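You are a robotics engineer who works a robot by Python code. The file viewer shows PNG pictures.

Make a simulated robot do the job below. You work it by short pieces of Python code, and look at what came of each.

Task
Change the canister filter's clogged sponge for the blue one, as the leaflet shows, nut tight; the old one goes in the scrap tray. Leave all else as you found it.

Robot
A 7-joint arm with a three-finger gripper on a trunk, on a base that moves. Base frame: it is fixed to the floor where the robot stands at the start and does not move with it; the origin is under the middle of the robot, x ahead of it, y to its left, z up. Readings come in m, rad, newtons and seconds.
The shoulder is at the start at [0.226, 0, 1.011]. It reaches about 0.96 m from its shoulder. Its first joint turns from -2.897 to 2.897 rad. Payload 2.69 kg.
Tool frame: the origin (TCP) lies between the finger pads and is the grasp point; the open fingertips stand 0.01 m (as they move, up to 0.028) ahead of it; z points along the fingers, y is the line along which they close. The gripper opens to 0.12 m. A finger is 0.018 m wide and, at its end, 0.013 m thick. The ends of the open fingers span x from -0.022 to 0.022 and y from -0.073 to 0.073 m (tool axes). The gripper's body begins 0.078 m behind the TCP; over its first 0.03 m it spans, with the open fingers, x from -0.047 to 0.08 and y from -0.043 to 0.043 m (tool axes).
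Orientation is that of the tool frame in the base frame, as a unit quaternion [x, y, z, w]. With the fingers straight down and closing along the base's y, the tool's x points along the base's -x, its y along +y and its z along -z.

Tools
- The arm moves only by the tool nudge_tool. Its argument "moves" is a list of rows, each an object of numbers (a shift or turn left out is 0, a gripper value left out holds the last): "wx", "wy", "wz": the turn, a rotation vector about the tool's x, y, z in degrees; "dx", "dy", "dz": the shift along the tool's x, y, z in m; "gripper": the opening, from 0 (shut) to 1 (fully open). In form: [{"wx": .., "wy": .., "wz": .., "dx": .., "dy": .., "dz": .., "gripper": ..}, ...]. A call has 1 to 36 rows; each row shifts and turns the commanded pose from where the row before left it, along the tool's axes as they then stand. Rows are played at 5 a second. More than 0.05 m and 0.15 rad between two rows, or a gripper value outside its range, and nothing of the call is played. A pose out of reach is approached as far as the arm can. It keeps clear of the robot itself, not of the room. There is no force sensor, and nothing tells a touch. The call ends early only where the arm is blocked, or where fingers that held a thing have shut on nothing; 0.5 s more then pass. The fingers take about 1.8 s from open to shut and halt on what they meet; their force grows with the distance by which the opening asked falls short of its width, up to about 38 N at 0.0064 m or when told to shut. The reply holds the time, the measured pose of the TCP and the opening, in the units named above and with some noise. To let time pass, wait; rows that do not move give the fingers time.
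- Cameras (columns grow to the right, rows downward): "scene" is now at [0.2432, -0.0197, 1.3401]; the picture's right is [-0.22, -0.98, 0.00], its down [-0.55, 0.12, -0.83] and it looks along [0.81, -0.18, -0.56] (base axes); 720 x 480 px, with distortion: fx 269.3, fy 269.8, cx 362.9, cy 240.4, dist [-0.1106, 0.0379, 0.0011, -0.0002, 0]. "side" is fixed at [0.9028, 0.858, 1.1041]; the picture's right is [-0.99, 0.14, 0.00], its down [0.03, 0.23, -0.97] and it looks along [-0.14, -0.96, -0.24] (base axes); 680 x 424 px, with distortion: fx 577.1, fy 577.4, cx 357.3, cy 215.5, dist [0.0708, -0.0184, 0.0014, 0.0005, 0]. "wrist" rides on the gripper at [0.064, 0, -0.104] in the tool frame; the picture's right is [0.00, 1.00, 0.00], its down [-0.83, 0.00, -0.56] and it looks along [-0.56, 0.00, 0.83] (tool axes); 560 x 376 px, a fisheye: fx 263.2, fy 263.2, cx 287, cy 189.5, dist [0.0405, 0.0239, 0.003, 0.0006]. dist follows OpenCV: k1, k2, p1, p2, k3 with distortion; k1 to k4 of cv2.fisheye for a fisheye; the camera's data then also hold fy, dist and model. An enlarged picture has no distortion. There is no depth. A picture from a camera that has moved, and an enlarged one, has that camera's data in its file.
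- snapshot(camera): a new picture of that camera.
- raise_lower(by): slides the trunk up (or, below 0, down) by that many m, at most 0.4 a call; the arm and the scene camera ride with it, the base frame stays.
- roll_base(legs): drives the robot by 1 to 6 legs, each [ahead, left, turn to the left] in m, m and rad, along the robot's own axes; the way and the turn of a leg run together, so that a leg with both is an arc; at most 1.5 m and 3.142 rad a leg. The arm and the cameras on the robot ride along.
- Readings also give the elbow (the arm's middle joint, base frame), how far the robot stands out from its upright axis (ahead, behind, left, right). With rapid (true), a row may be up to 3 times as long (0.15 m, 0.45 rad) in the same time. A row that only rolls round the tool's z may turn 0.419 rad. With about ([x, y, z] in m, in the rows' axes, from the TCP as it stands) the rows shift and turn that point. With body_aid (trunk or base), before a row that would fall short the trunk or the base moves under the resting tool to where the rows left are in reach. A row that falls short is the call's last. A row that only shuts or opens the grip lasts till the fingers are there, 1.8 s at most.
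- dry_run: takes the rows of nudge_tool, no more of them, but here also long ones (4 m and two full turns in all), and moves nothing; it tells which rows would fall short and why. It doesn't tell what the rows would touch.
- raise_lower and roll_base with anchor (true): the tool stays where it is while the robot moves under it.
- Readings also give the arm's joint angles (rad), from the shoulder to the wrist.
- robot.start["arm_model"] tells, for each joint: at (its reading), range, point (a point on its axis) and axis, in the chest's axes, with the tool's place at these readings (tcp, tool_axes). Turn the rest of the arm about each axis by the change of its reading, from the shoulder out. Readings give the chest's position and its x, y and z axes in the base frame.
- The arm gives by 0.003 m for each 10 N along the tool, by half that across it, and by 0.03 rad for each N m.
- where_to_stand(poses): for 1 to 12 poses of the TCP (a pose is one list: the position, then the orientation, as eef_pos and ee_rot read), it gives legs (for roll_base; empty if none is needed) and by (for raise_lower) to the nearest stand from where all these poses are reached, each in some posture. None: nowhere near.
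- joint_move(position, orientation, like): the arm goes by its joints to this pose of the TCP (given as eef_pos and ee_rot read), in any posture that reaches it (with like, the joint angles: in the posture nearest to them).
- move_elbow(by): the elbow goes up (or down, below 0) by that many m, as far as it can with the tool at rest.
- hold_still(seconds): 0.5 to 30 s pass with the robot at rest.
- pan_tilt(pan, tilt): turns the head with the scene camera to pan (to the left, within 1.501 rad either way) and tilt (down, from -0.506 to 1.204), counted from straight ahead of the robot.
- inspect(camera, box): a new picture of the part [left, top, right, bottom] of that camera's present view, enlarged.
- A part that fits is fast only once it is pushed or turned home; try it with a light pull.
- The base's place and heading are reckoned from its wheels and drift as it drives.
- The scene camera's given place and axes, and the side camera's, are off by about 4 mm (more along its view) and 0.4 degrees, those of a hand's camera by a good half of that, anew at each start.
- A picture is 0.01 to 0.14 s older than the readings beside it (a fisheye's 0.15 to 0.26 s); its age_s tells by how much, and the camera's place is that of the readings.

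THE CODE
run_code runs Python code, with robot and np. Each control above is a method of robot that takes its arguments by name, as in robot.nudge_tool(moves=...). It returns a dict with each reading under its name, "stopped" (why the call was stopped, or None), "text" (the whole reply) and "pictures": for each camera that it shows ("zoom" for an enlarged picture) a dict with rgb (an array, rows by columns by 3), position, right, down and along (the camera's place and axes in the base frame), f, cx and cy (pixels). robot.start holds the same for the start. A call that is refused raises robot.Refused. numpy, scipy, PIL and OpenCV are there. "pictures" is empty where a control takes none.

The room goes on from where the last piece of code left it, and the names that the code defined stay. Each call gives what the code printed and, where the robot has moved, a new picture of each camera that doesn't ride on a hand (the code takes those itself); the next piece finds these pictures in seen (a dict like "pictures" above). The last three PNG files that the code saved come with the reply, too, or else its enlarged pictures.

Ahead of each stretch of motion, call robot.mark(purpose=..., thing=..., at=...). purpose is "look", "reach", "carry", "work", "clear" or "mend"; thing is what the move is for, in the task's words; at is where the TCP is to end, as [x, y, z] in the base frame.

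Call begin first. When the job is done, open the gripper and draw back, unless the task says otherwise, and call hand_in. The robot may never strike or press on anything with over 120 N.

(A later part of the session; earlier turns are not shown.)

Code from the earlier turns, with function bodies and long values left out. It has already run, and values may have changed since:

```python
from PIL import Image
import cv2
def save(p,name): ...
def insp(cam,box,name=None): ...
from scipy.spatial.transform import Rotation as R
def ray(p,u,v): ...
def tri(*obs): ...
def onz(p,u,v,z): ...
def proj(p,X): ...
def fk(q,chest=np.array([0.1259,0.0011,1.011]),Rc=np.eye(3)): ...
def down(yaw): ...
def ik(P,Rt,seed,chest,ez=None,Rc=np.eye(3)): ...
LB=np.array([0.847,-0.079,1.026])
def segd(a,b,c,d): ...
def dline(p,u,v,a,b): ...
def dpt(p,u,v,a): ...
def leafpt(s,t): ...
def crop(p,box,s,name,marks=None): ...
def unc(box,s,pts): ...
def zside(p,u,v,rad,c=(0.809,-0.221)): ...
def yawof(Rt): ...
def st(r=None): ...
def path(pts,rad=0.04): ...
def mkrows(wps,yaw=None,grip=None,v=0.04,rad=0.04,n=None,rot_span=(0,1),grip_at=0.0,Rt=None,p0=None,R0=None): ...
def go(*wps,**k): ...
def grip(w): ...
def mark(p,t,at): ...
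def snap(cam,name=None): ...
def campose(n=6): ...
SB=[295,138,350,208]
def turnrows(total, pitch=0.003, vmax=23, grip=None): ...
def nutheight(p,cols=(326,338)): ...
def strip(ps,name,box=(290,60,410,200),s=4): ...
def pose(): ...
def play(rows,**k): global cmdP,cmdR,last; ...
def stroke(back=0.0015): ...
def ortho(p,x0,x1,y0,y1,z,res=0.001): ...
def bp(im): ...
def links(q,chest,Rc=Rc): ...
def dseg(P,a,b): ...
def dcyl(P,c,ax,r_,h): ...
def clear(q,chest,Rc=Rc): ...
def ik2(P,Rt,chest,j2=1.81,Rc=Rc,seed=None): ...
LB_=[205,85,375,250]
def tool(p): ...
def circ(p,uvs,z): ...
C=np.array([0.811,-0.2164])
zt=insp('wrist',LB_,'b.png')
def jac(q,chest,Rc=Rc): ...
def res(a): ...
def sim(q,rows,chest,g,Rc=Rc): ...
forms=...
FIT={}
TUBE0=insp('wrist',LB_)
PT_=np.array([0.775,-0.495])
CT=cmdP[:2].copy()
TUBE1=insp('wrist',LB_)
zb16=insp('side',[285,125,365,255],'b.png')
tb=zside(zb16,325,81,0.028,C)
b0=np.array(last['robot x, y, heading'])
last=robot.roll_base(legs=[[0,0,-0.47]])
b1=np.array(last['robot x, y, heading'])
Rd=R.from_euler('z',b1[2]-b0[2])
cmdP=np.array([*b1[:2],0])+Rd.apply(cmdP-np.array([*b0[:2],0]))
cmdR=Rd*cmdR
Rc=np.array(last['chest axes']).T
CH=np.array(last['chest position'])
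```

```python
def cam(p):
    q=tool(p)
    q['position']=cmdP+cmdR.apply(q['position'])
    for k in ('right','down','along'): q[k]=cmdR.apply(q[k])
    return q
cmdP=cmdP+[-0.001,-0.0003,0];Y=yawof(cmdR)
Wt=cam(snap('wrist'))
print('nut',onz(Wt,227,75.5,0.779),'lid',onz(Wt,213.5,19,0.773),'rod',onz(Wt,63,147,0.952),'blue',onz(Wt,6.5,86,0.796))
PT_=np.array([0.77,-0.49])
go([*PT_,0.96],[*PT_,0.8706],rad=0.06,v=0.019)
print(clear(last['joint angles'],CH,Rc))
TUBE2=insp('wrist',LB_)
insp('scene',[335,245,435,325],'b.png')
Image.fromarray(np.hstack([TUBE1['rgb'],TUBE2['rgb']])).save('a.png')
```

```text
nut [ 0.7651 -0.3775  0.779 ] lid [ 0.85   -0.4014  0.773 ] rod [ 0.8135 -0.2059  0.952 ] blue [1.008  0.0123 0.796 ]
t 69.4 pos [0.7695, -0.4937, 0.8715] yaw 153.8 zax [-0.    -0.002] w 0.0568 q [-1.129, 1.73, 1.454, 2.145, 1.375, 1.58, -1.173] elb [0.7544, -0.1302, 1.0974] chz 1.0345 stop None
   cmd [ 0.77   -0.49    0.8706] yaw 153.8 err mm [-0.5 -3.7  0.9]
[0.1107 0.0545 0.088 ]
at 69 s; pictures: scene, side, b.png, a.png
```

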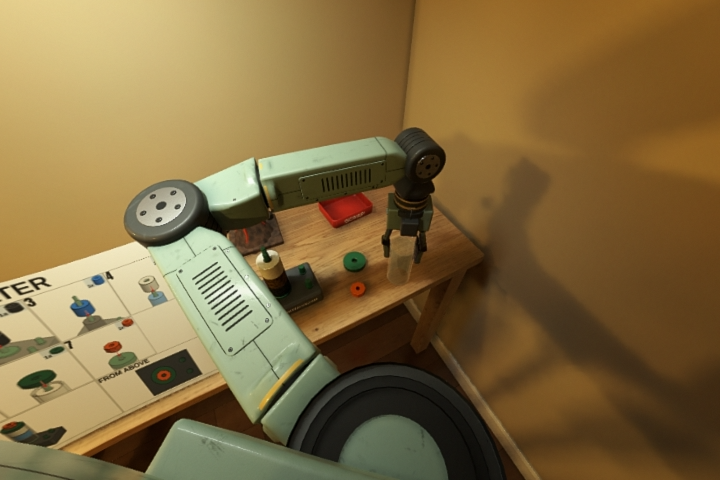

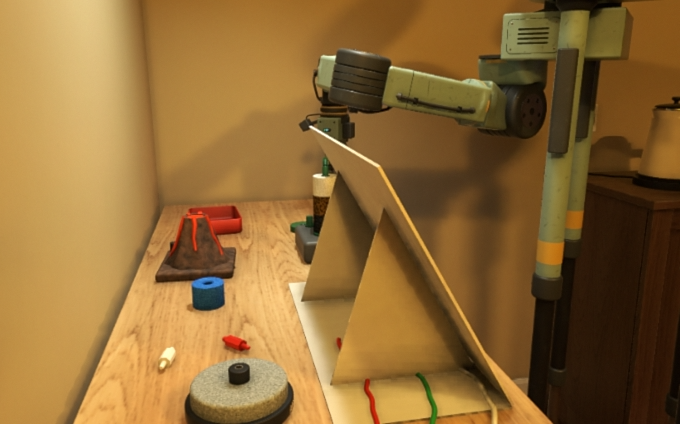

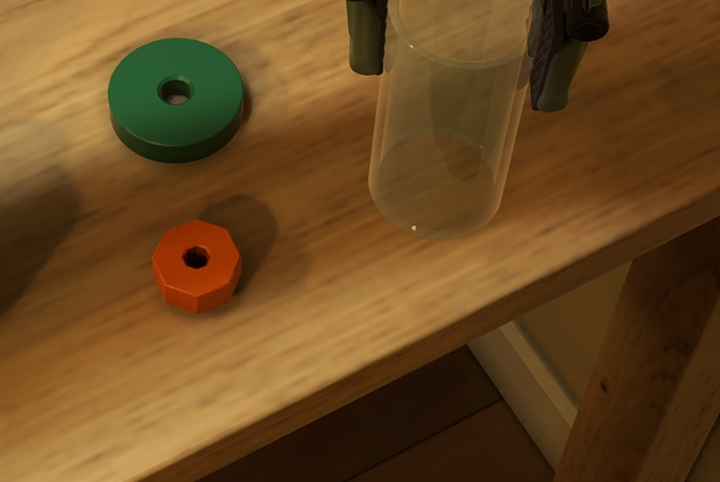

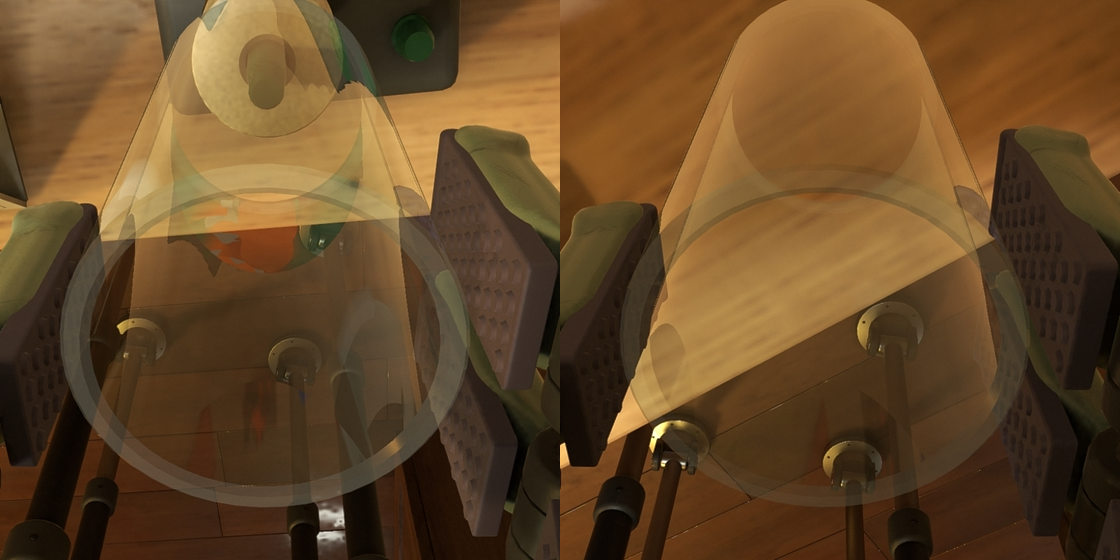

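```python
mark('clear','clear tube',[*PT_,0.8706])
grip(0.078)
TUBE3=insp('wrist',LB_);Wt2=cam(snap('wrist','c.png'))
Image.fromarray(np.hstack([TUBE2['rgb'],TUBE3['rgb']])).save('a.png')
C=np.array([0.8135,-0.2075])
mark('reach','white ring',[*C,0.915])
go([*PT_,0.995],[*C,1.01],[*C,0.945],rad=[0.06,0.03],v=0.03)
zt=insp('wrist',LB_,'b.png')
```

```text
t 70.2 pos [0.7681, -0.4934, 0.8705] yaw 153.8 zax [-0.    -0.002] w 0.0778 q [-1.129, 1.728, 1.456, 2.147, 1.377, 1.578, -1.175] elb [0.7544, -0.1302, 1.0974] chz 1.0344 stop None
   cmd [ 0.77   -0.49    0.8706] yaw 153.8 err mm [-1.9 -3.4 -0.1]
t 73.5 pos [0.8119, -0.2114, 0.9432] yaw 153.8 zax [-0.    -0.002] w 0.0778 q [-1.892, 1.812, 1.292, 2.124, 1.216, 1.672, -0.429] elb [0.5608, 0.0475, 1.1303] chz 1.0343 stop None
   cmd [ 0.8135 -0.2075  0.945 ] yaw 153.8 err mm [-1.6 -3.9 -1.8]
at 74 s; pictures: scene, side, c.png, a.png, b.png
```

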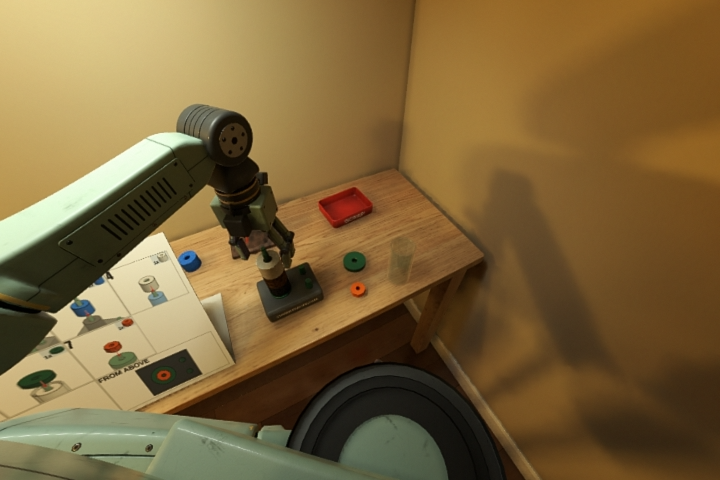

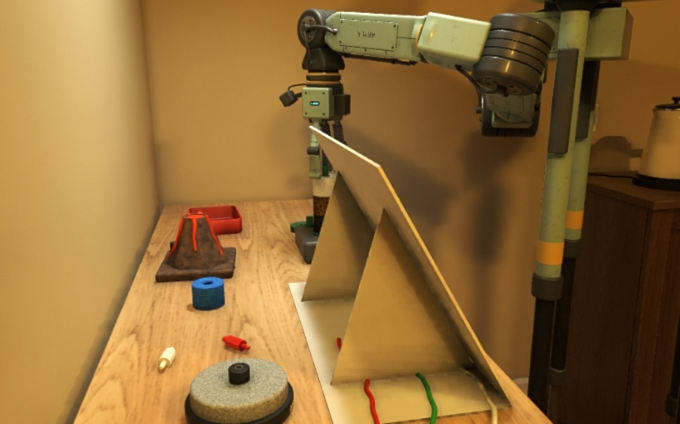

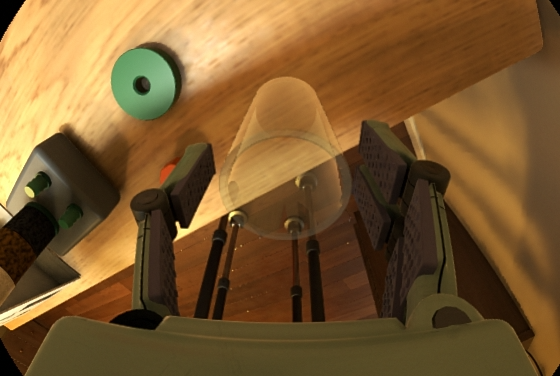

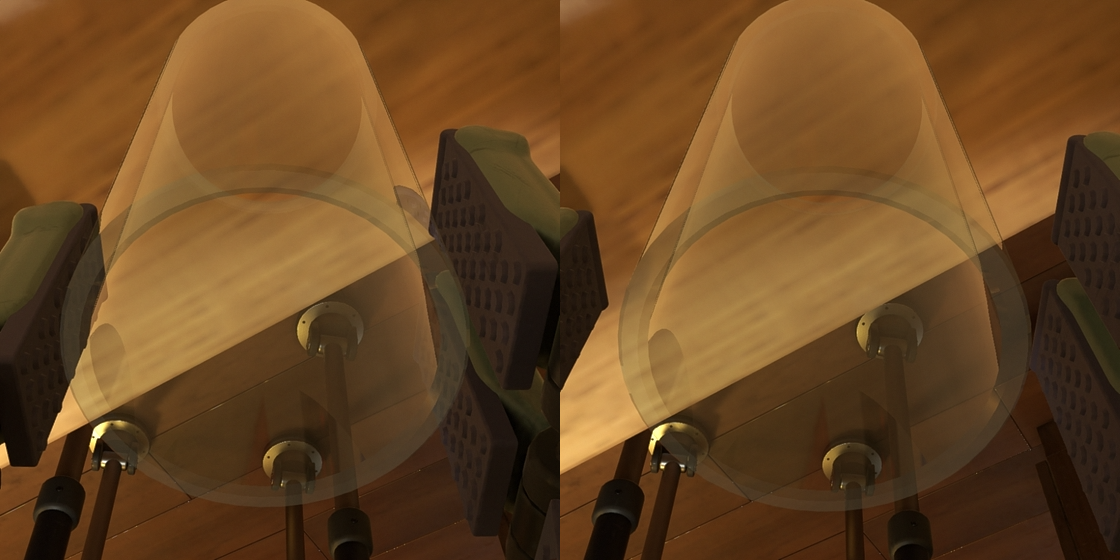

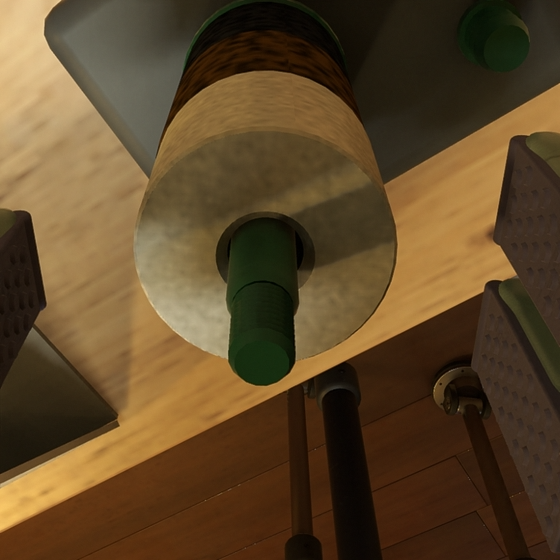

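```python
pw=[(134,250),(142,290),(175,338),(220,358),(305,358),(350,338),(388,292),(397,250),(266,129)]
for z in (0.916,0.918): print(z,circ(cam(zt),pw,z))
print('hole',onz(cam(zt),265.5,256,0.918),'rod tip',onz(cam(zt),262,363,0.952),'shoulder',circ(cam(zt),[(227,302),(240,285),(263,281),(287,286),(299,303)],0.936))
```

```text
0.916 (array([ 0.812 , -0.2069,  0.0241]), np.float64(0.0007641874281063311))
0.918 (array([ 0.8129, -0.2074,  0.0237]), np.float64(0.0007520577530583418))
hole [ 0.8132 -0.2076  0.918 ] rod tip [ 0.8132 -0.2072  0.952 ] shoulder (array([ 0.8122, -0.2067,  0.0062]), np.float64(0.0002595735703113094))
at 74 s; pictures: none, as the robot has not moved
```

```python
C=np.array([0.813,-0.2073]);PW=np.array([0.935,-0.345])
for j2 in (1.6,1.7): print(clear(ik2(np.array([*PW,0.795])+[-0.003,-0.008,0],down(154),CH,j2,Rc),CH,Rc))
play(mkrows([[*C,0.918]],n=4,grip=0.062)+[dict(gripper=0.043/0.12)])
WH0=insp('wrist',LB_);zb17=insp('side',SB,'b.png')
mark('carry','white ring',[*PW,0.795])
go([*C,1.02],[*PW,1.005],[*PW,0.7955],rad=[0.024,0.1],v=0.021)
print(clear(last['joint angles'],CH,Rc))
WH1=insp('wrist',LB_)
Image.fromarray(np.hstack([WH0['rgb'],WH1['rgb']])).save('a.png')
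zb18=insp('side',[235,195,315,260],'c.png')
```

```text
[0.1169 0.05   0.0255]
[0.1328 0.0659 0.0397]
t 75.7 pos [0.811, -0.21, 0.9162] yaw 153.8 zax [-0.    -0.002] w 0.0464 q [-1.897, 1.782, 1.344, 2.154, 1.269, 1.637, -0.436] elb [0.5598, 0.0467, 1.1163] chz 1.0343 stop None
   cmd [ 0.813  -0.2073  0.918 ] yaw 153.8 err mm [-2.  -2.7 -1.8]
t 80.4 pos [0.9347, -0.3478, 0.7942] yaw 153.7 zax [-0.    -0.002] w 0.0464 q [-1.351, 1.709, 1.695, 1.782, 1.461, 1.419, -0.56] elb [0.7184, -0.0615, 1.0799] chz 1.0344 stop None
   cmd [ 0.935  -0.345   0.7955] yaw 153.8 err mm [-0.3 -2.8 -1.3]
[0.1361 0.0693 0.0401]
at 80 s; pictures: scene, side, b.png, a.png, c.png
```

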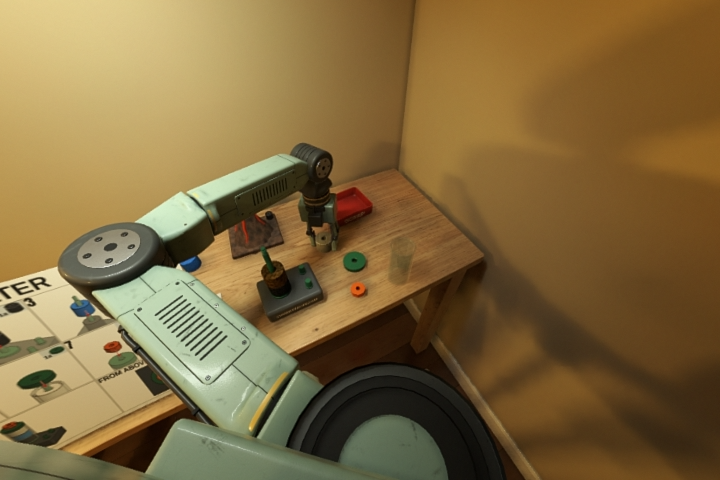

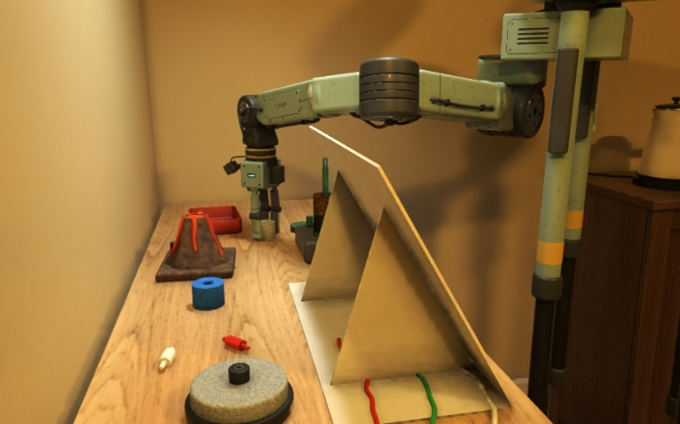

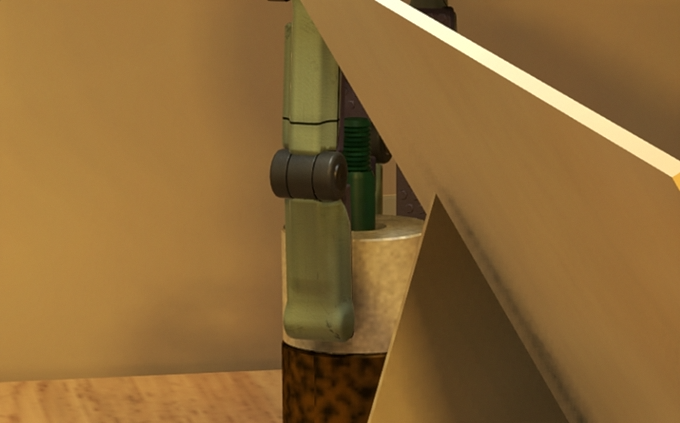

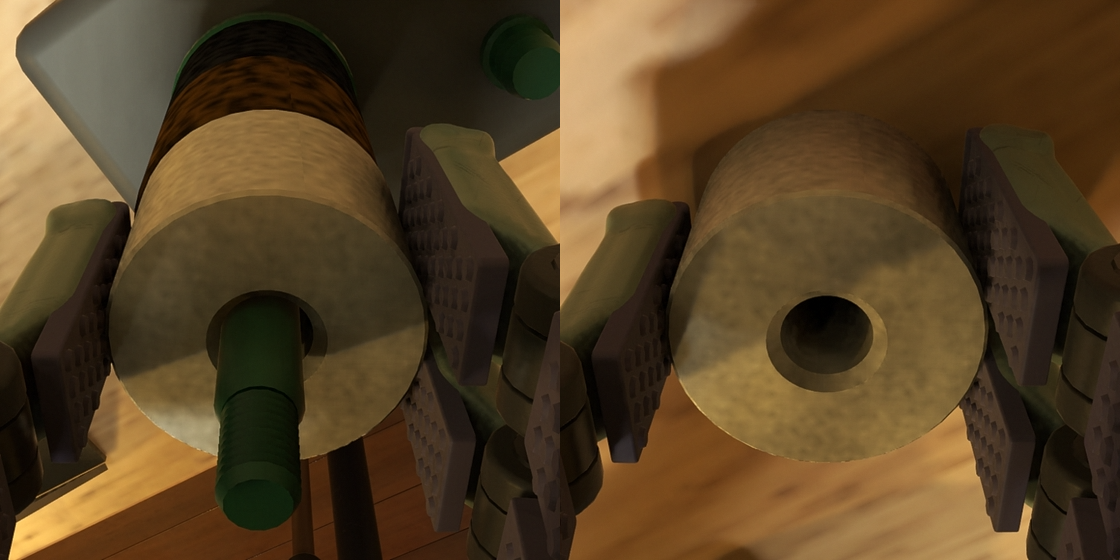

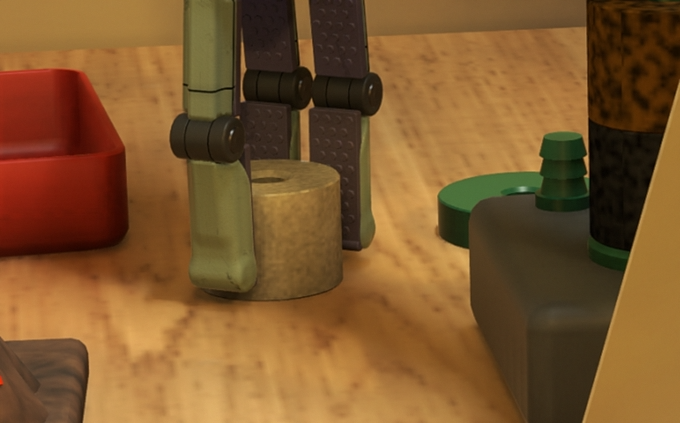

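```python
mark('clear','white ring',[*PW,0.7955])
grip(0.068)
WH2=insp('wrist',LB_)
mark('reach','clogged sponge',[*C,0.888])
go([*PW,0.995],[*C,1.01],[*C,0.888],rad=[0.08,0.03],v=0.03)
zt=insp('wrist',LB_)
Image.fromarray(np.hstack([WH2['rgb'],zt['rgb']])).save('a.png')
ztr=insp('scene',[305,178,385,238],'b.png');ztr2=insp('side',[175,195,255,245],'c.png')
```

```text
t 81.2 pos [0.9348, -0.3479, 0.7941] yaw 153.7 zax [-0.    -0.002] w 0.0676 q [-1.349, 1.709, 1.695, 1.782, 1.461, 1.419, -0.56] elb [0.7184, -0.0615, 1.0799] chz 1.0343 stop None
   cmd [ 0.935  -0.345   0.7955] yaw 153.8 err mm [-0.2 -2.9 -1.4]
t 84.9 pos [0.8115, -0.209, 0.8855] yaw 153.7 zax [-0.    -0.002] w 0.0676 q [-1.901, 1.759, 1.417, 2.176, 1.326, 1.587, -0.438] elb [0.5588, 0.0503, 1.1083] chz 1.0345 stop None
   cmd [ 0.813  -0.2073  0.888 ] yaw 153.8 err mm [-1.5 -1.7 -2.5]
at 85 s; pictures: scene, side, a.png, b.png, c.png
```

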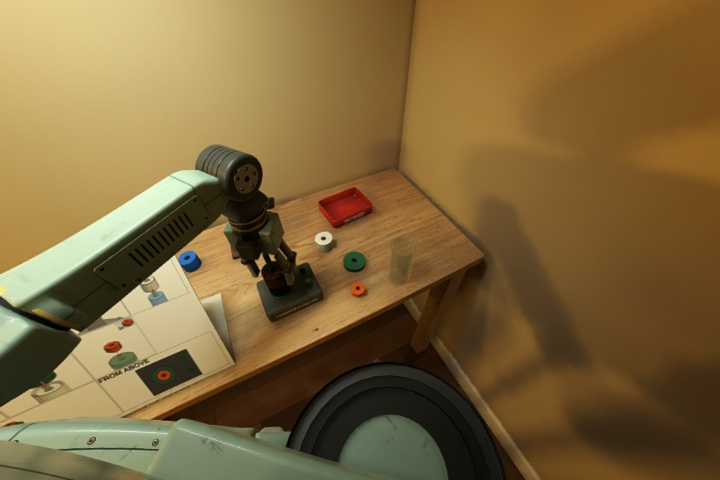

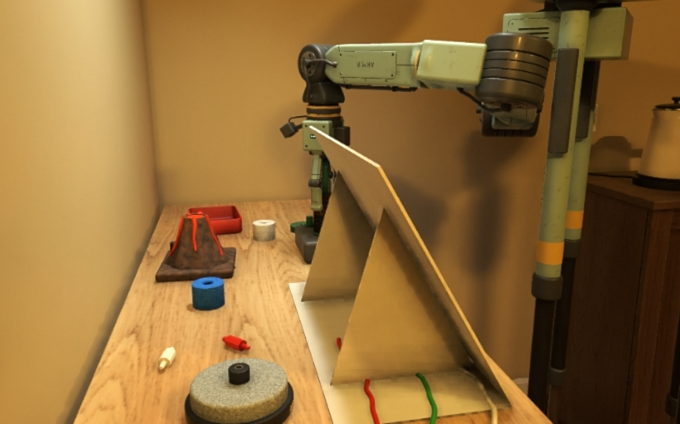

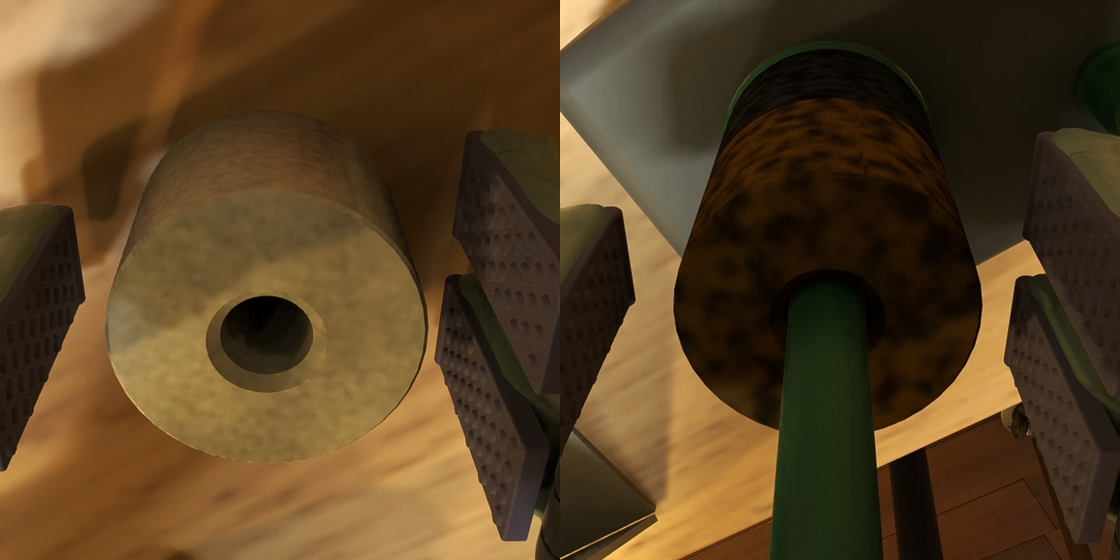

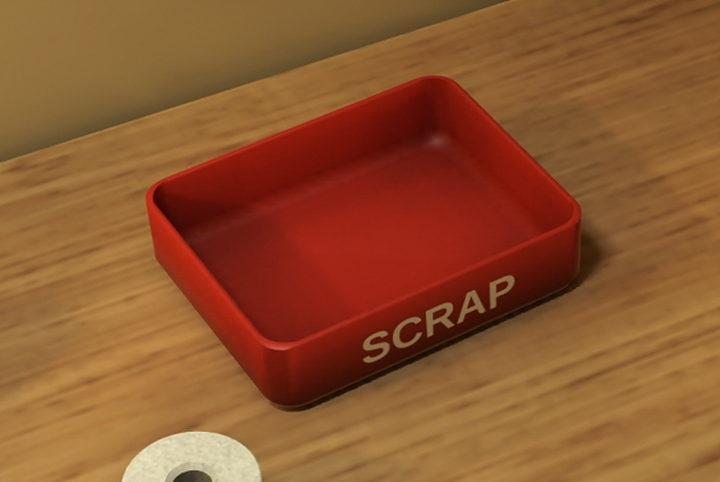

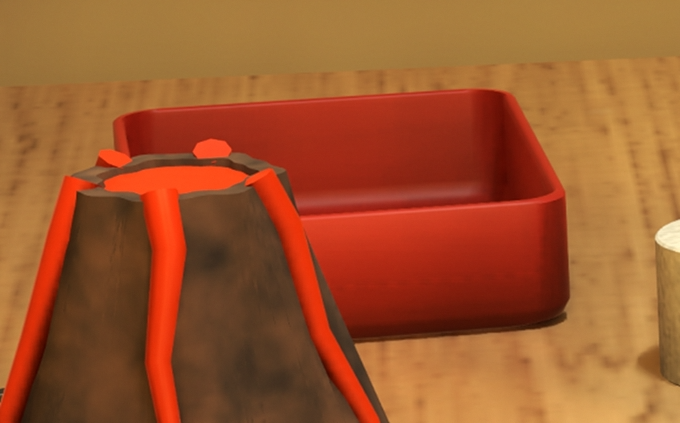

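```python
zwh=insp('scene',[300,222,380,282],'a.png')
bias=np.array([*PW,0.795])-onz(seen['scene'],323.5,238.5,0.795);print(bias, onz(ztr,190,483,0.795)+bias)
TC=np.array([onz(ztr,u,v,0.795)+bias for u,v in [(141,188),(436,69),(587,211),(274,356)]]);print(TC,TC.mean(0),np.linalg.norm(TC-np.roll(TC,1,0),axis=1))
print('side',[onz(ztr2,u,v,0.797) for u,v in [(568,198),(510,89),(120,110)]])
PTR=TC.mean(0)[:2]
rows=mkrows([[*C,1.025],[*PTR,0.98],[*PTR,0.81]],yaw=182,rad=[0.024,0.1],v=0.024,rot_span=(0.25,0.75))
print(len(rows),robot.dry_run(moves=rows)['text'])
G=forms['pow'][0](FIT['pow'])
Q=sim(last['joint angles'],rows,CH,G,Rc);print(Q[-1].round(2),np.array([clear(q,CH,Rc).min() for q in Q]).round(3))
```

```text
[-0.0067  0.0067  0.    ] [ 0.9362 -0.3453  0.795 ]
[[ 1.0927 -0.3717  0.795 ]
 [ 1.1201 -0.5056  0.795 ]
 [ 1.0148 -0.5281  0.795 ]
 [ 0.9844 -0.3912  0.795 ]] [ 1.053  -0.4491  0.795 ] [0.1101 0.1366 0.1076 0.1403]
side [array([ 0.9758, -0.3955,  0.797 ]), array([ 0.9981, -0.5278,  0.797 ]), array([ 1.1041, -0.5164,  0.797 ])]
26 every row is in reach
[-0.9   1.69  1.72  1.14  1.4   1.48 -0.87] [0.105 0.109 0.116 0.126 0.14  0.157 0.179 0.198 0.191 0.183 0.173 0.161
 0.145 0.131 0.122 0.116 0.112 0.11  0.105 0.099 0.093 0.089 0.086 0.085
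 0.084 0.084]
at 85 s; pictures: scene, side, a.png
```

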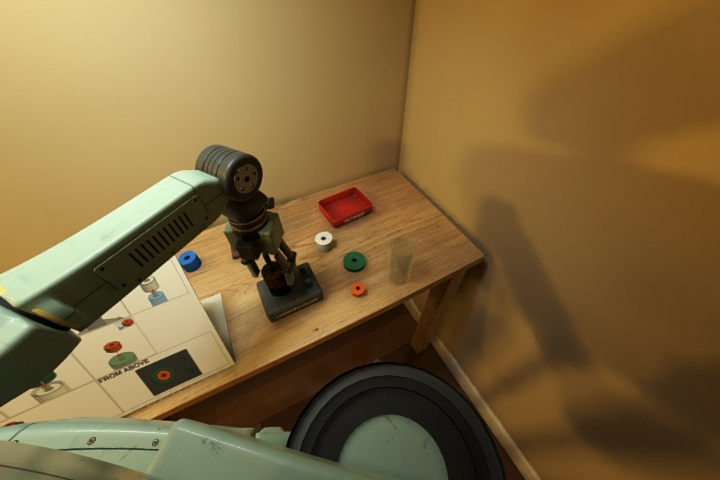

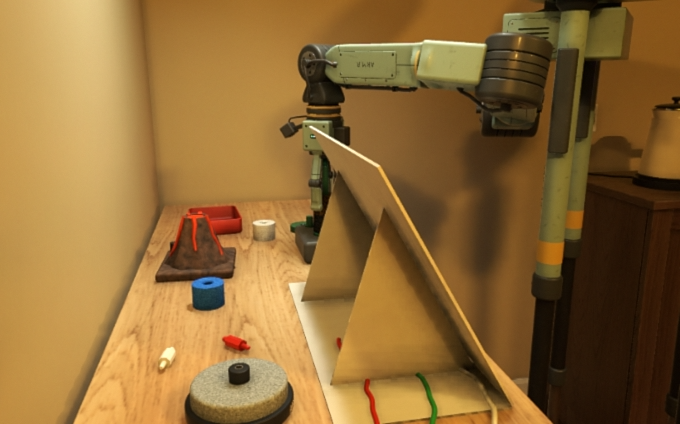

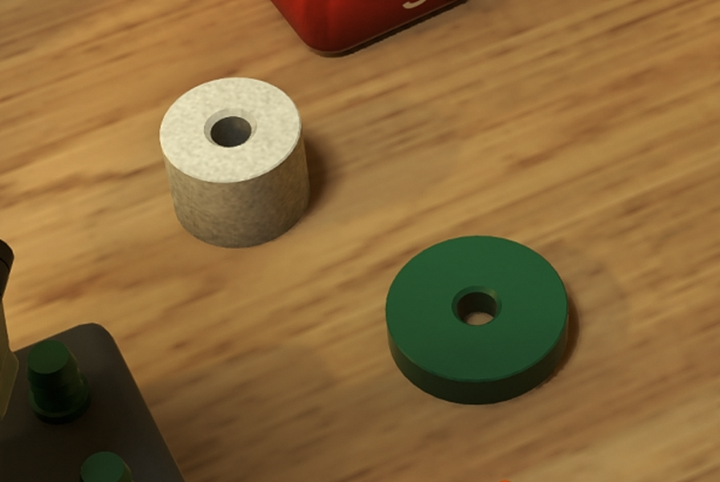

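```python
grip(0.043)
OLD0=insp('wrist',LB_)
PTR=np.array([1.041,-0.451])
mark('carry','clogged sponge',[*PTR,0.805])
go([*C,1.027],[*PTR,0.99],[*PTR,0.807],yaw=190,rad=[0.024,0.1],v=0.023,rot_span=(0.27,0.75))
OLD1=insp('wrist',LB_);snap('wrist','b.png')
Image.fromarray(np.hstack([OLD0['rgb'],OLD1['rgb']])).save('a.png')
ztr3=insp('side',[175,195,255,245],'c.png')
```

```text
t 86.0 pos [0.8115, -0.209, 0.8855] yaw 153.7 zax [-0.    -0.002] w 0.0465 q [-1.901, 1.759, 1.417, 2.178, 1.326, 1.587, -0.438] elb [0.5588, 0.0503, 1.1083] chz 1.0345 stop None
   cmd [ 0.813  -0.2073  0.888 ] yaw 153.8 err mm [-1.5 -1.7 -2.5]
t 91.8 pos [1.0411, -0.4528, 0.807] yaw -170.0 zax [-0.004 -0.004] w 0.0465 q [-0.916, 1.696, 1.733, 1.201, 1.391, 1.466, -1.044] elb [0.7839, -0.201, 1.0766] chz 1.0341 stop None
   cmd [ 1.041 -0.451  0.807] yaw -170.0 err mm [ 0.1 -1.8  0. ]
at 92 s; pictures: scene, side, b.png, a.png, c.png
```

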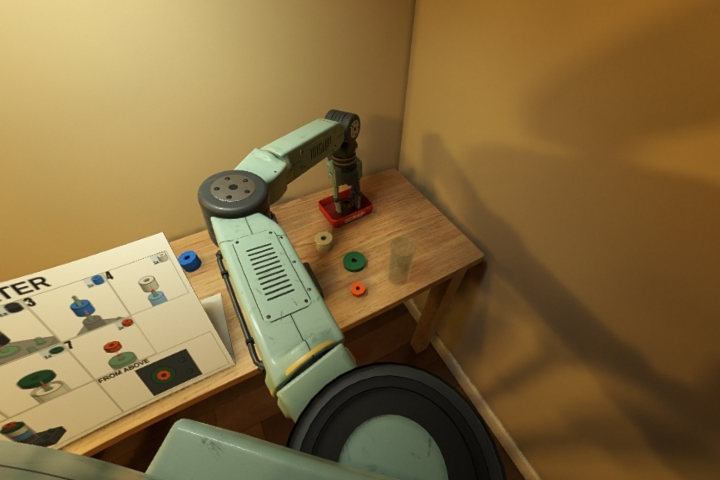

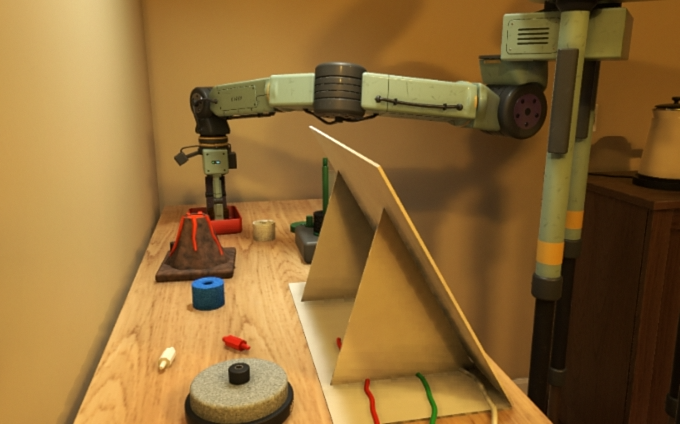

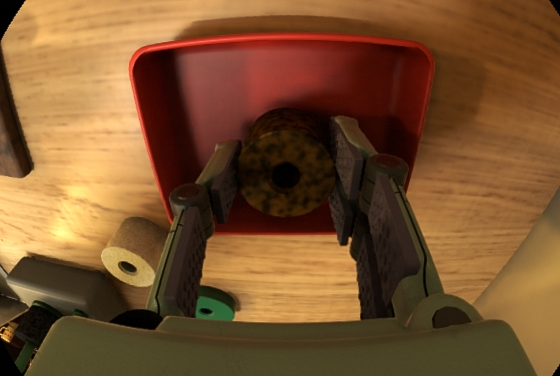

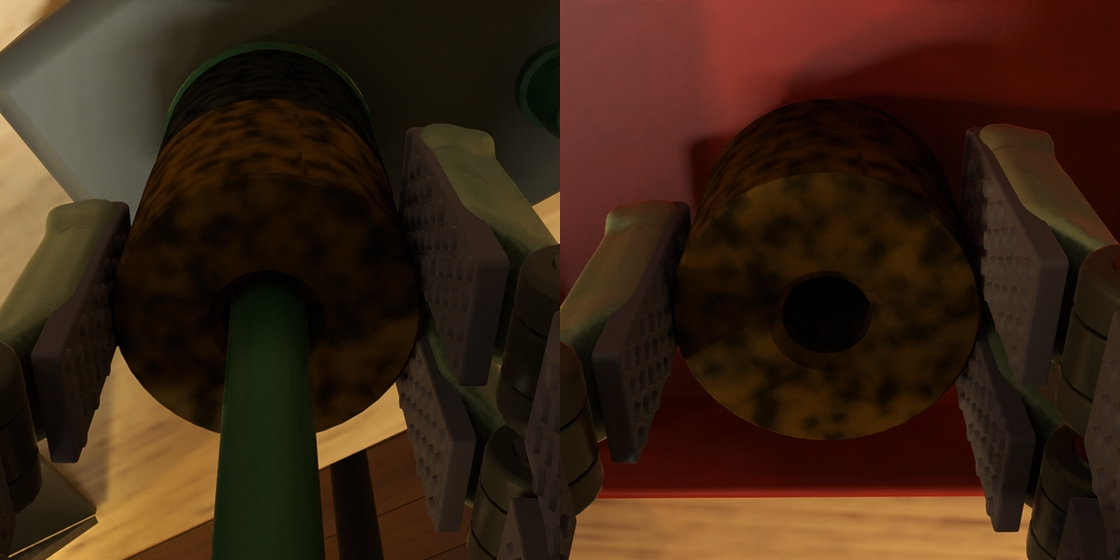

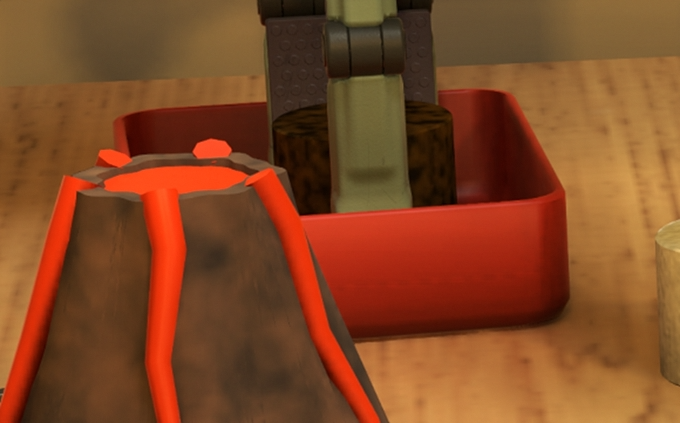

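```python
play([dict(dz=0.0015),dict(dz=0.001)])
mark('clear','clogged sponge',cmdP)
grip(0.064)
OLD2=insp('wrist',LB_);Image.fromarray(np.hstack([OLD1['rgb'],OLD2['rgb']])).save('a.png')
PB=np.array([1.008,0.016])
for yw in (190,340,347,353,358):
    rows=mkrows([[*PTR,0.97],[*PB,1.0],[*PB,0.865]],yaw=yw,rad=[0.11,0.07],v=0.034,rot_span=(0.08,0.85))
    rows2=[dict(dz=0.015)]*4
    Q=sim(last['joint angles'],rows+rows2,CH,G,Rc)
    print(yw,len(rows),robot.dry_run(moves=(rows+[dict(dz=0.06)]))['text'] if len(rows)<36 else 'long')
    print(Q[-5].round(2),Q[-1].round(2),np.array([clear(q,CH,Rc).min() for q in Q]).round(3))
```

```text
t 92.5 pos [1.0402, -0.4538, 0.8041] yaw -170.0 zax [-0.004 -0.002] w 0.0465 q [-0.916, 1.695, 1.735, 1.201, 1.393, 1.464, -1.044] elb [0.7817, -0.2016, 1.0716] chz 1.0341 stop None
   cmd [ 1.041  -0.451   0.8045] yaw -170.0 err mm [-0.8 -2.8 -0.4]
t 93.3 pos [1.0395, -0.4537, 0.8037] yaw -170.0 zax [-0.004 -0.002] w 0.0636 q [-0.915, 1.695, 1.737, 1.201, 1.393, 1.464, -1.045] elb [0.7817, -0.2016, 1.0716] chz 1.0341 stop None
   cmd [ 1.041  -0.451   0.8045] yaw -170.0 err mm [-1.5 -2.7 -0.8]
190 21 every row is in reach
[-1.63  1.75  1.66  1.11  1.38  1.57 -0.25] [-1.63  1.67  1.71  1.13  1.42  1.49 -0.27] [ 0.08   0.081  0.085  0.09   0.099  0.106  0.11   0.111  0.113  0.119
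  0.125  0.127  0.129  0.131  0.126  0.105  0.08   0.061  0.047  0.038
  0.035  0.024  0.012  0.001 -0.011]
340 33 every row is in reach
[-1.59  1.92  1.95  1.11  1.09  1.41 -2.81] [-1.55  1.89  2.1   1.13  1.03  1.27 -2.8 ] [0.079 0.08  0.081 0.083 0.086 0.089 0.095 0.101 0.108 0.113 0.117 0.12
 0.122 0.123 0.126 0.131 0.135 0.135 0.136 0.137 0.138 0.14  0.139 0.132
 0.118 0.104 0.091 0.081 0.072 0.066 0.063 0.061 0.062 0.053 0.043 0.034
 0.025]
347 35 every row is in reach
[-1.51  2.04  2.2   1.11  0.85  1.3  -2.86] [-1.48  1.99  2.31  1.13  0.83  1.18 -2.85] [0.079 0.08  0.081 0.082 0.085 0.088 0.092 0.098 0.104 0.11  0.115 0.119
 0.121 0.122 0.124 0.127 0.131 0.135 0.135 0.136 0.137 0.139 0.14  0.141
 0.138 0.13  0.119 0.109 0.1   0.093 0.087 0.083 0.08  0.078 0.078 0.068
 0.059 0.049 0.039]
353 36 long
[-1.47  2.08  2.32  1.11  0.74  1.25 -2.92] [-1.45  2.02  2.39  1.13  0.74  1.15 -2.92] [0.079 0.08  0.081 0.082 0.084 0.087 0.091 0.097 0.103 0.109 0.114 0.118
 0.121 0.122 0.123 0.125 0.129 0.134 0.135 0.136 0.137 0.138 0.14  0.142
 0.144 0.142 0.138 0.13  0.121 0.112 0.104 0.097 0.091 0.087 0.085 0.084
 0.074 0.064 0.054 0.043]
358 37 long
[-1.44  2.11  2.39  1.11  0.67  1.23 -2.97] [-1.42  2.04  2.45  1.13  0.68  1.13 -2.98] [0.079 0.08  0.081 0.082 0.084 0.087 0.09  0.096 0.101 0.108 0.113 0.117
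 0.12  0.122 0.123 0.125 0.127 0.132 0.135 0.135 0.136 0.138 0.14  0.143
 0.146 0.15  0.151 0.148 0.137 0.126 0.116 0.108 0.101 0.095 0.091 0.088
 0.087 0.077 0.067 0.057 0.046]
at 93 s; pictures: scene, side, a.png
```

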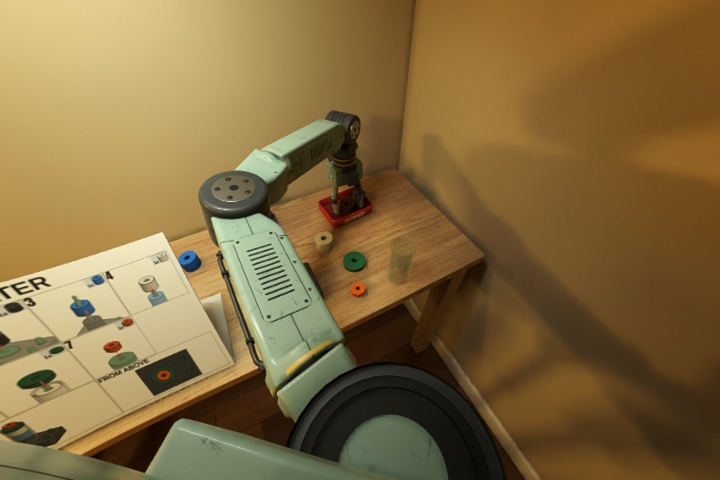

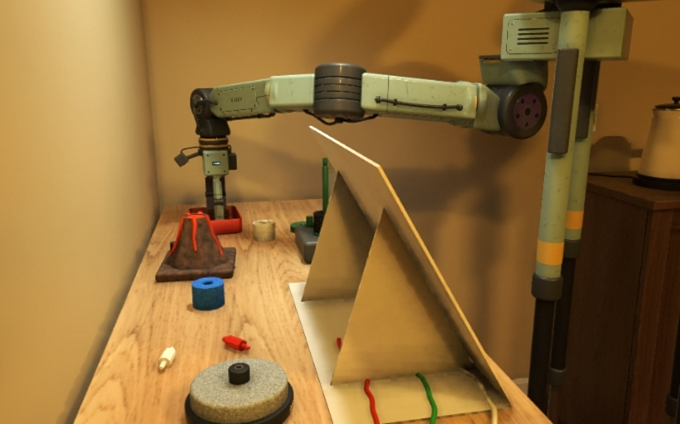

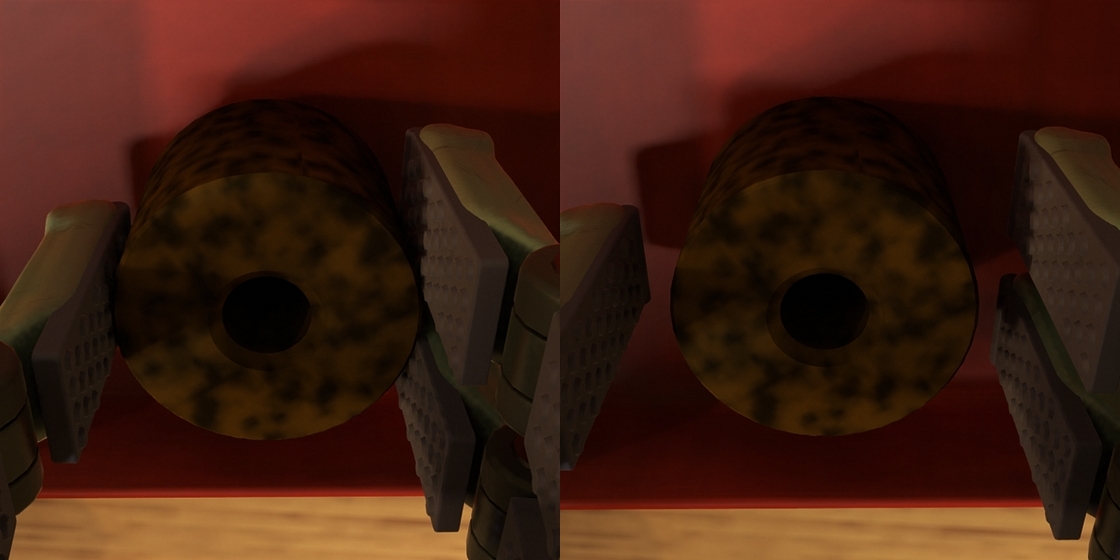

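```python
def mkrows(wps,yaw=None,grip=None,v=0.04,rad=0.04,n=None,rot_span=(0,1),grip_at=0.0,Rt=None,p0=None,R0=None):
    if p0 is None: p0,R0=pose()
    if Rt is None: Rt=down(yaw) if yaw is not None else R0
    out,s=path([p0]+list(wps),rad);L=s[-1]
    rv=(R0.inv()*Rt).as_rotvec()
    N=n or max(2,int(np.ceil(L/v)))
    while True:
        t=np.arange(1,N+1)/N
        a=0.3;vm=1/(1-a)
        e=np.where(t<a,vm*t*t/(2*a),np.where(t>1-a,1-vm*(1-t)**2/(2*a),vm*(t-a/2)))
        t0,t1=np.interp(rot_span,np.r_[0,e],np.r_[0,t])
        rows=[];p,Rp=p0,R0;ok=True
        for ei,ti in zip(e,t):
            q=np.array([np.interp(ei*L,s,out[:,k]) for k in range(3)]) if L>1e-9 else p0
            Rq=R0*R.from_rotvec(rv*np.clip((ti-t0)/(t1-t0),0,1))
            d=Rp.inv().apply(q-p);w=(Rp.inv()*Rq).as_rotvec()
            if np.linalg.norm(d)>0.049 or np.linalg.norm(w)>0.148: ok=False
            row=dict(dx=float(d[0]),dy=float(d[1]),dz=float(d[2]),wx=float(np.degrees(w[0])),wy=float(np.degrees(w[1])),wz=float(np.degrees(w[2])))
            if grip is not None and ei>=grip_at: row['gripper']=float(grip/0.12)
            rows.append(row);p,Rp=q,Rq
        if ok: return rows
        N+=1
rows=mkrows([[*PTR,0.96],[*PB,0.985],[*PB,0.86]],yaw=349,rad=[0.11,0.07],v=0.032,rot_span=(0.06,0.96),grip=0.072,grip_at=0.1)
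Q=sim(last['joint angles'],rows,CH,G,Rc);print(len(rows),np.array([clear(q,CH,Rc).min() for q in Q]).round(3))
d=robot.dry_run(moves=rows+[dict(dz=0.014)]*4)['text'];print(d);assert d.startswith('every')
mark('reach','blue sponge',[*PB,0.805])
play(rows);print(clear(last['joint angles'],CH,Rc))
zt=cam(insp('wrist',LB_,'a.png'));insp('side',[160,40,400,320],'b.png');
```

```text
27 [0.079 0.08  0.082 0.085 0.09  0.096 0.103 0.109 0.113 0.116 0.117 0.121
 0.127 0.127 0.127 0.128 0.129 0.13  0.129 0.118 0.1   0.084 0.073 0.069
 0.069 0.07  0.073]
every row is in reach
t 99.2 pos [1.0092, 0.0129, 0.8579] yaw -11.0 zax [-0.002 -0.004] w 0.0715 q [-1.609, 1.833, 1.833, 1.11, 1.213, 1.464, -2.998] elb [0.6487, -0.0035, 1.1198] chz 1.0343 stop None
   cmd [1.008 0.016 0.86 ] yaw -11.0 err mm [ 1.2 -3.1 -2.1]
[0.2097 0.1473 0.044 ]
at 99 s; pictures: scene, side, a.png, b.png
```

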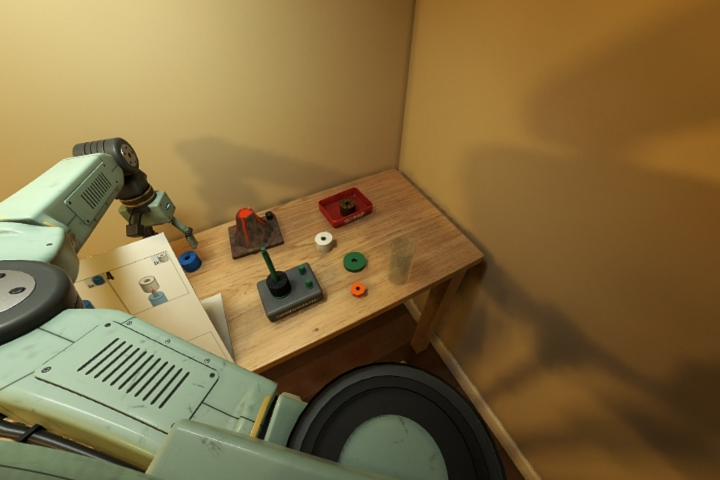

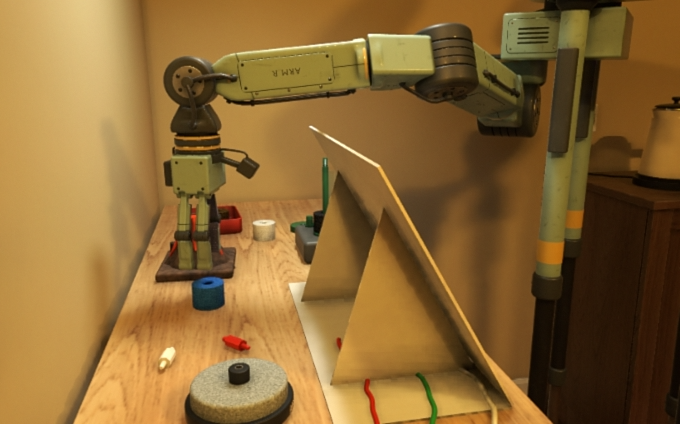

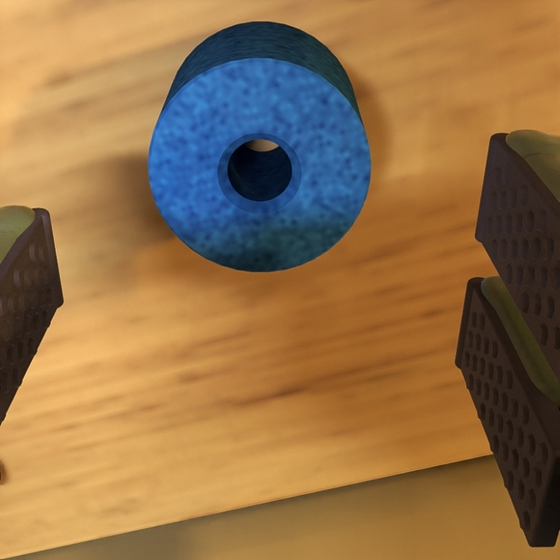

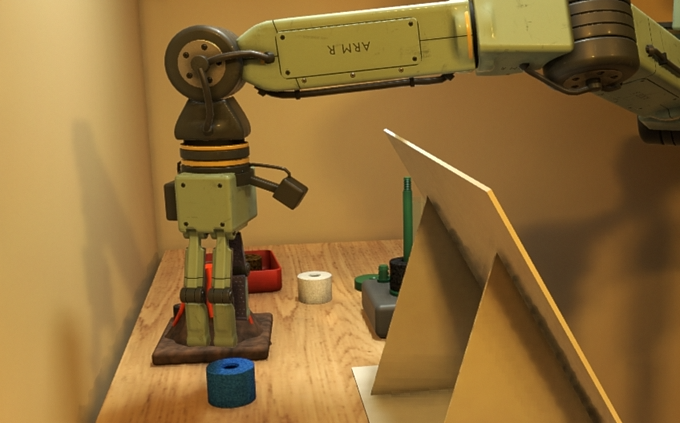

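```python
def bluefit(p,z):
    im=p['rgb'].astype(float);m=((im[...,2]>im[...,0]+15)&(im[...,2]>45)).astype(np.uint8)
    m=cv2.morphologyEx(m,cv2.MORPH_OPEN,np.ones((5,5)))
    cs,_=cv2.findContours(m,cv2.RETR_EXTERNAL,cv2.CHAIN_APPROX_NONE);c=max(cs,key=cv2.contourArea)[::6,0]
    return circ(p,[tuple(x) for x in c.astype(float)],z)
for z in (0.794,0.796,0.798): print(z,bluefit(zt,z),onz(zt,259.5,173.5,z))
PB=onz(zt,259.5,173.5,0.796)[:2]
rows=mkrows([[*PB,0.835],[*PB,0.805]],yaw=356,n=6,rot_span=(0,0.85))
print(robot.dry_run(moves=rows)['text'])
for j2 in (1.83,1.9,1.95,2.0):
    q=ik2(np.array([*PB,0.805])+[0,-0.003,-0.001],down(356),CH,j2,Rc,seed=last['joint angles']);print(q.round(3),clear(q,CH,Rc).round(3))
```

```text
0.794 (array([1.0041, 0.0154, 0.0257]), np.float64(0.002955421937431181)) [1.0073 0.0149 0.794 ]
0.796 (array([1.0034, 0.0156, 0.0254]), np.float64(0.0029194197637523248)) [1.0066 0.015  0.796 ]
0.798 (array([1.0027, 0.0157, 0.0251]), np.float64(0.002883407090855307)) [1.0058 0.0152 0.798 ]
every row is in reach
[-1.588  1.83   1.982  1.138  1.152  1.325 -3.119] [0.205 0.145 0.014]
[-1.55   1.9    2.117  1.138  1.018  1.255 -3.081] [0.211 0.154 0.025]
[-1.514  1.95   2.224  1.138  0.911  1.205 -3.044] [0.214 0.16  0.032]
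[-1.467  2.     2.346  1.138  0.789  1.156 -2.997] [0.217 0.166 0.04 ]
at 99 s; pictures: scene, side
```

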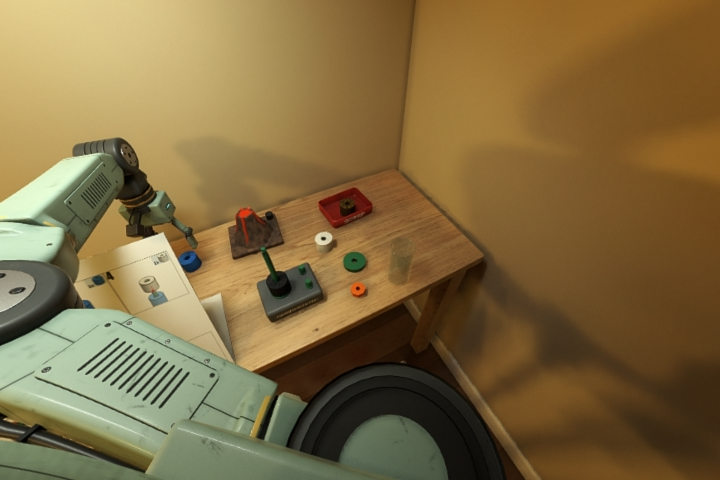

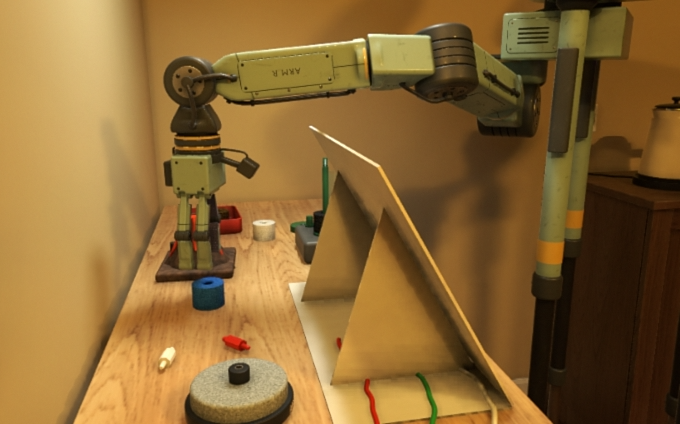

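```python
rows=mkrows([[*PB,0.835],[*PB,0.805]],yaw=355,n=6,rot_span=(0,0.85))
play(rows);print(clear(last['joint angles'],CH,Rc))
zt2=cam(insp('wrist',LB_,'a.png'));insp('side',[160,40,400,320],'b.png');zb19=insp('side',[170,260,260,320],'c.png')
```

```text
t 100.8 pos [1.0071, 0.0122, 0.8034] yaw -5.0 zax [-0.004 -0.006] w 0.0715 q [-1.501, 1.963, 2.262, 1.133, 0.869, 1.194, -3.007] elb [0.6667, -0.0309, 1.1515] chz 1.0343 stop None
   cmd [1.0066 0.015  0.805 ] yaw -5.0 err mm [ 0.5 -2.8 -1.6]
[0.2146 0.1619 0.0337]
at 101 s; pictures: scene, side, a.png, b.png, c.png
```

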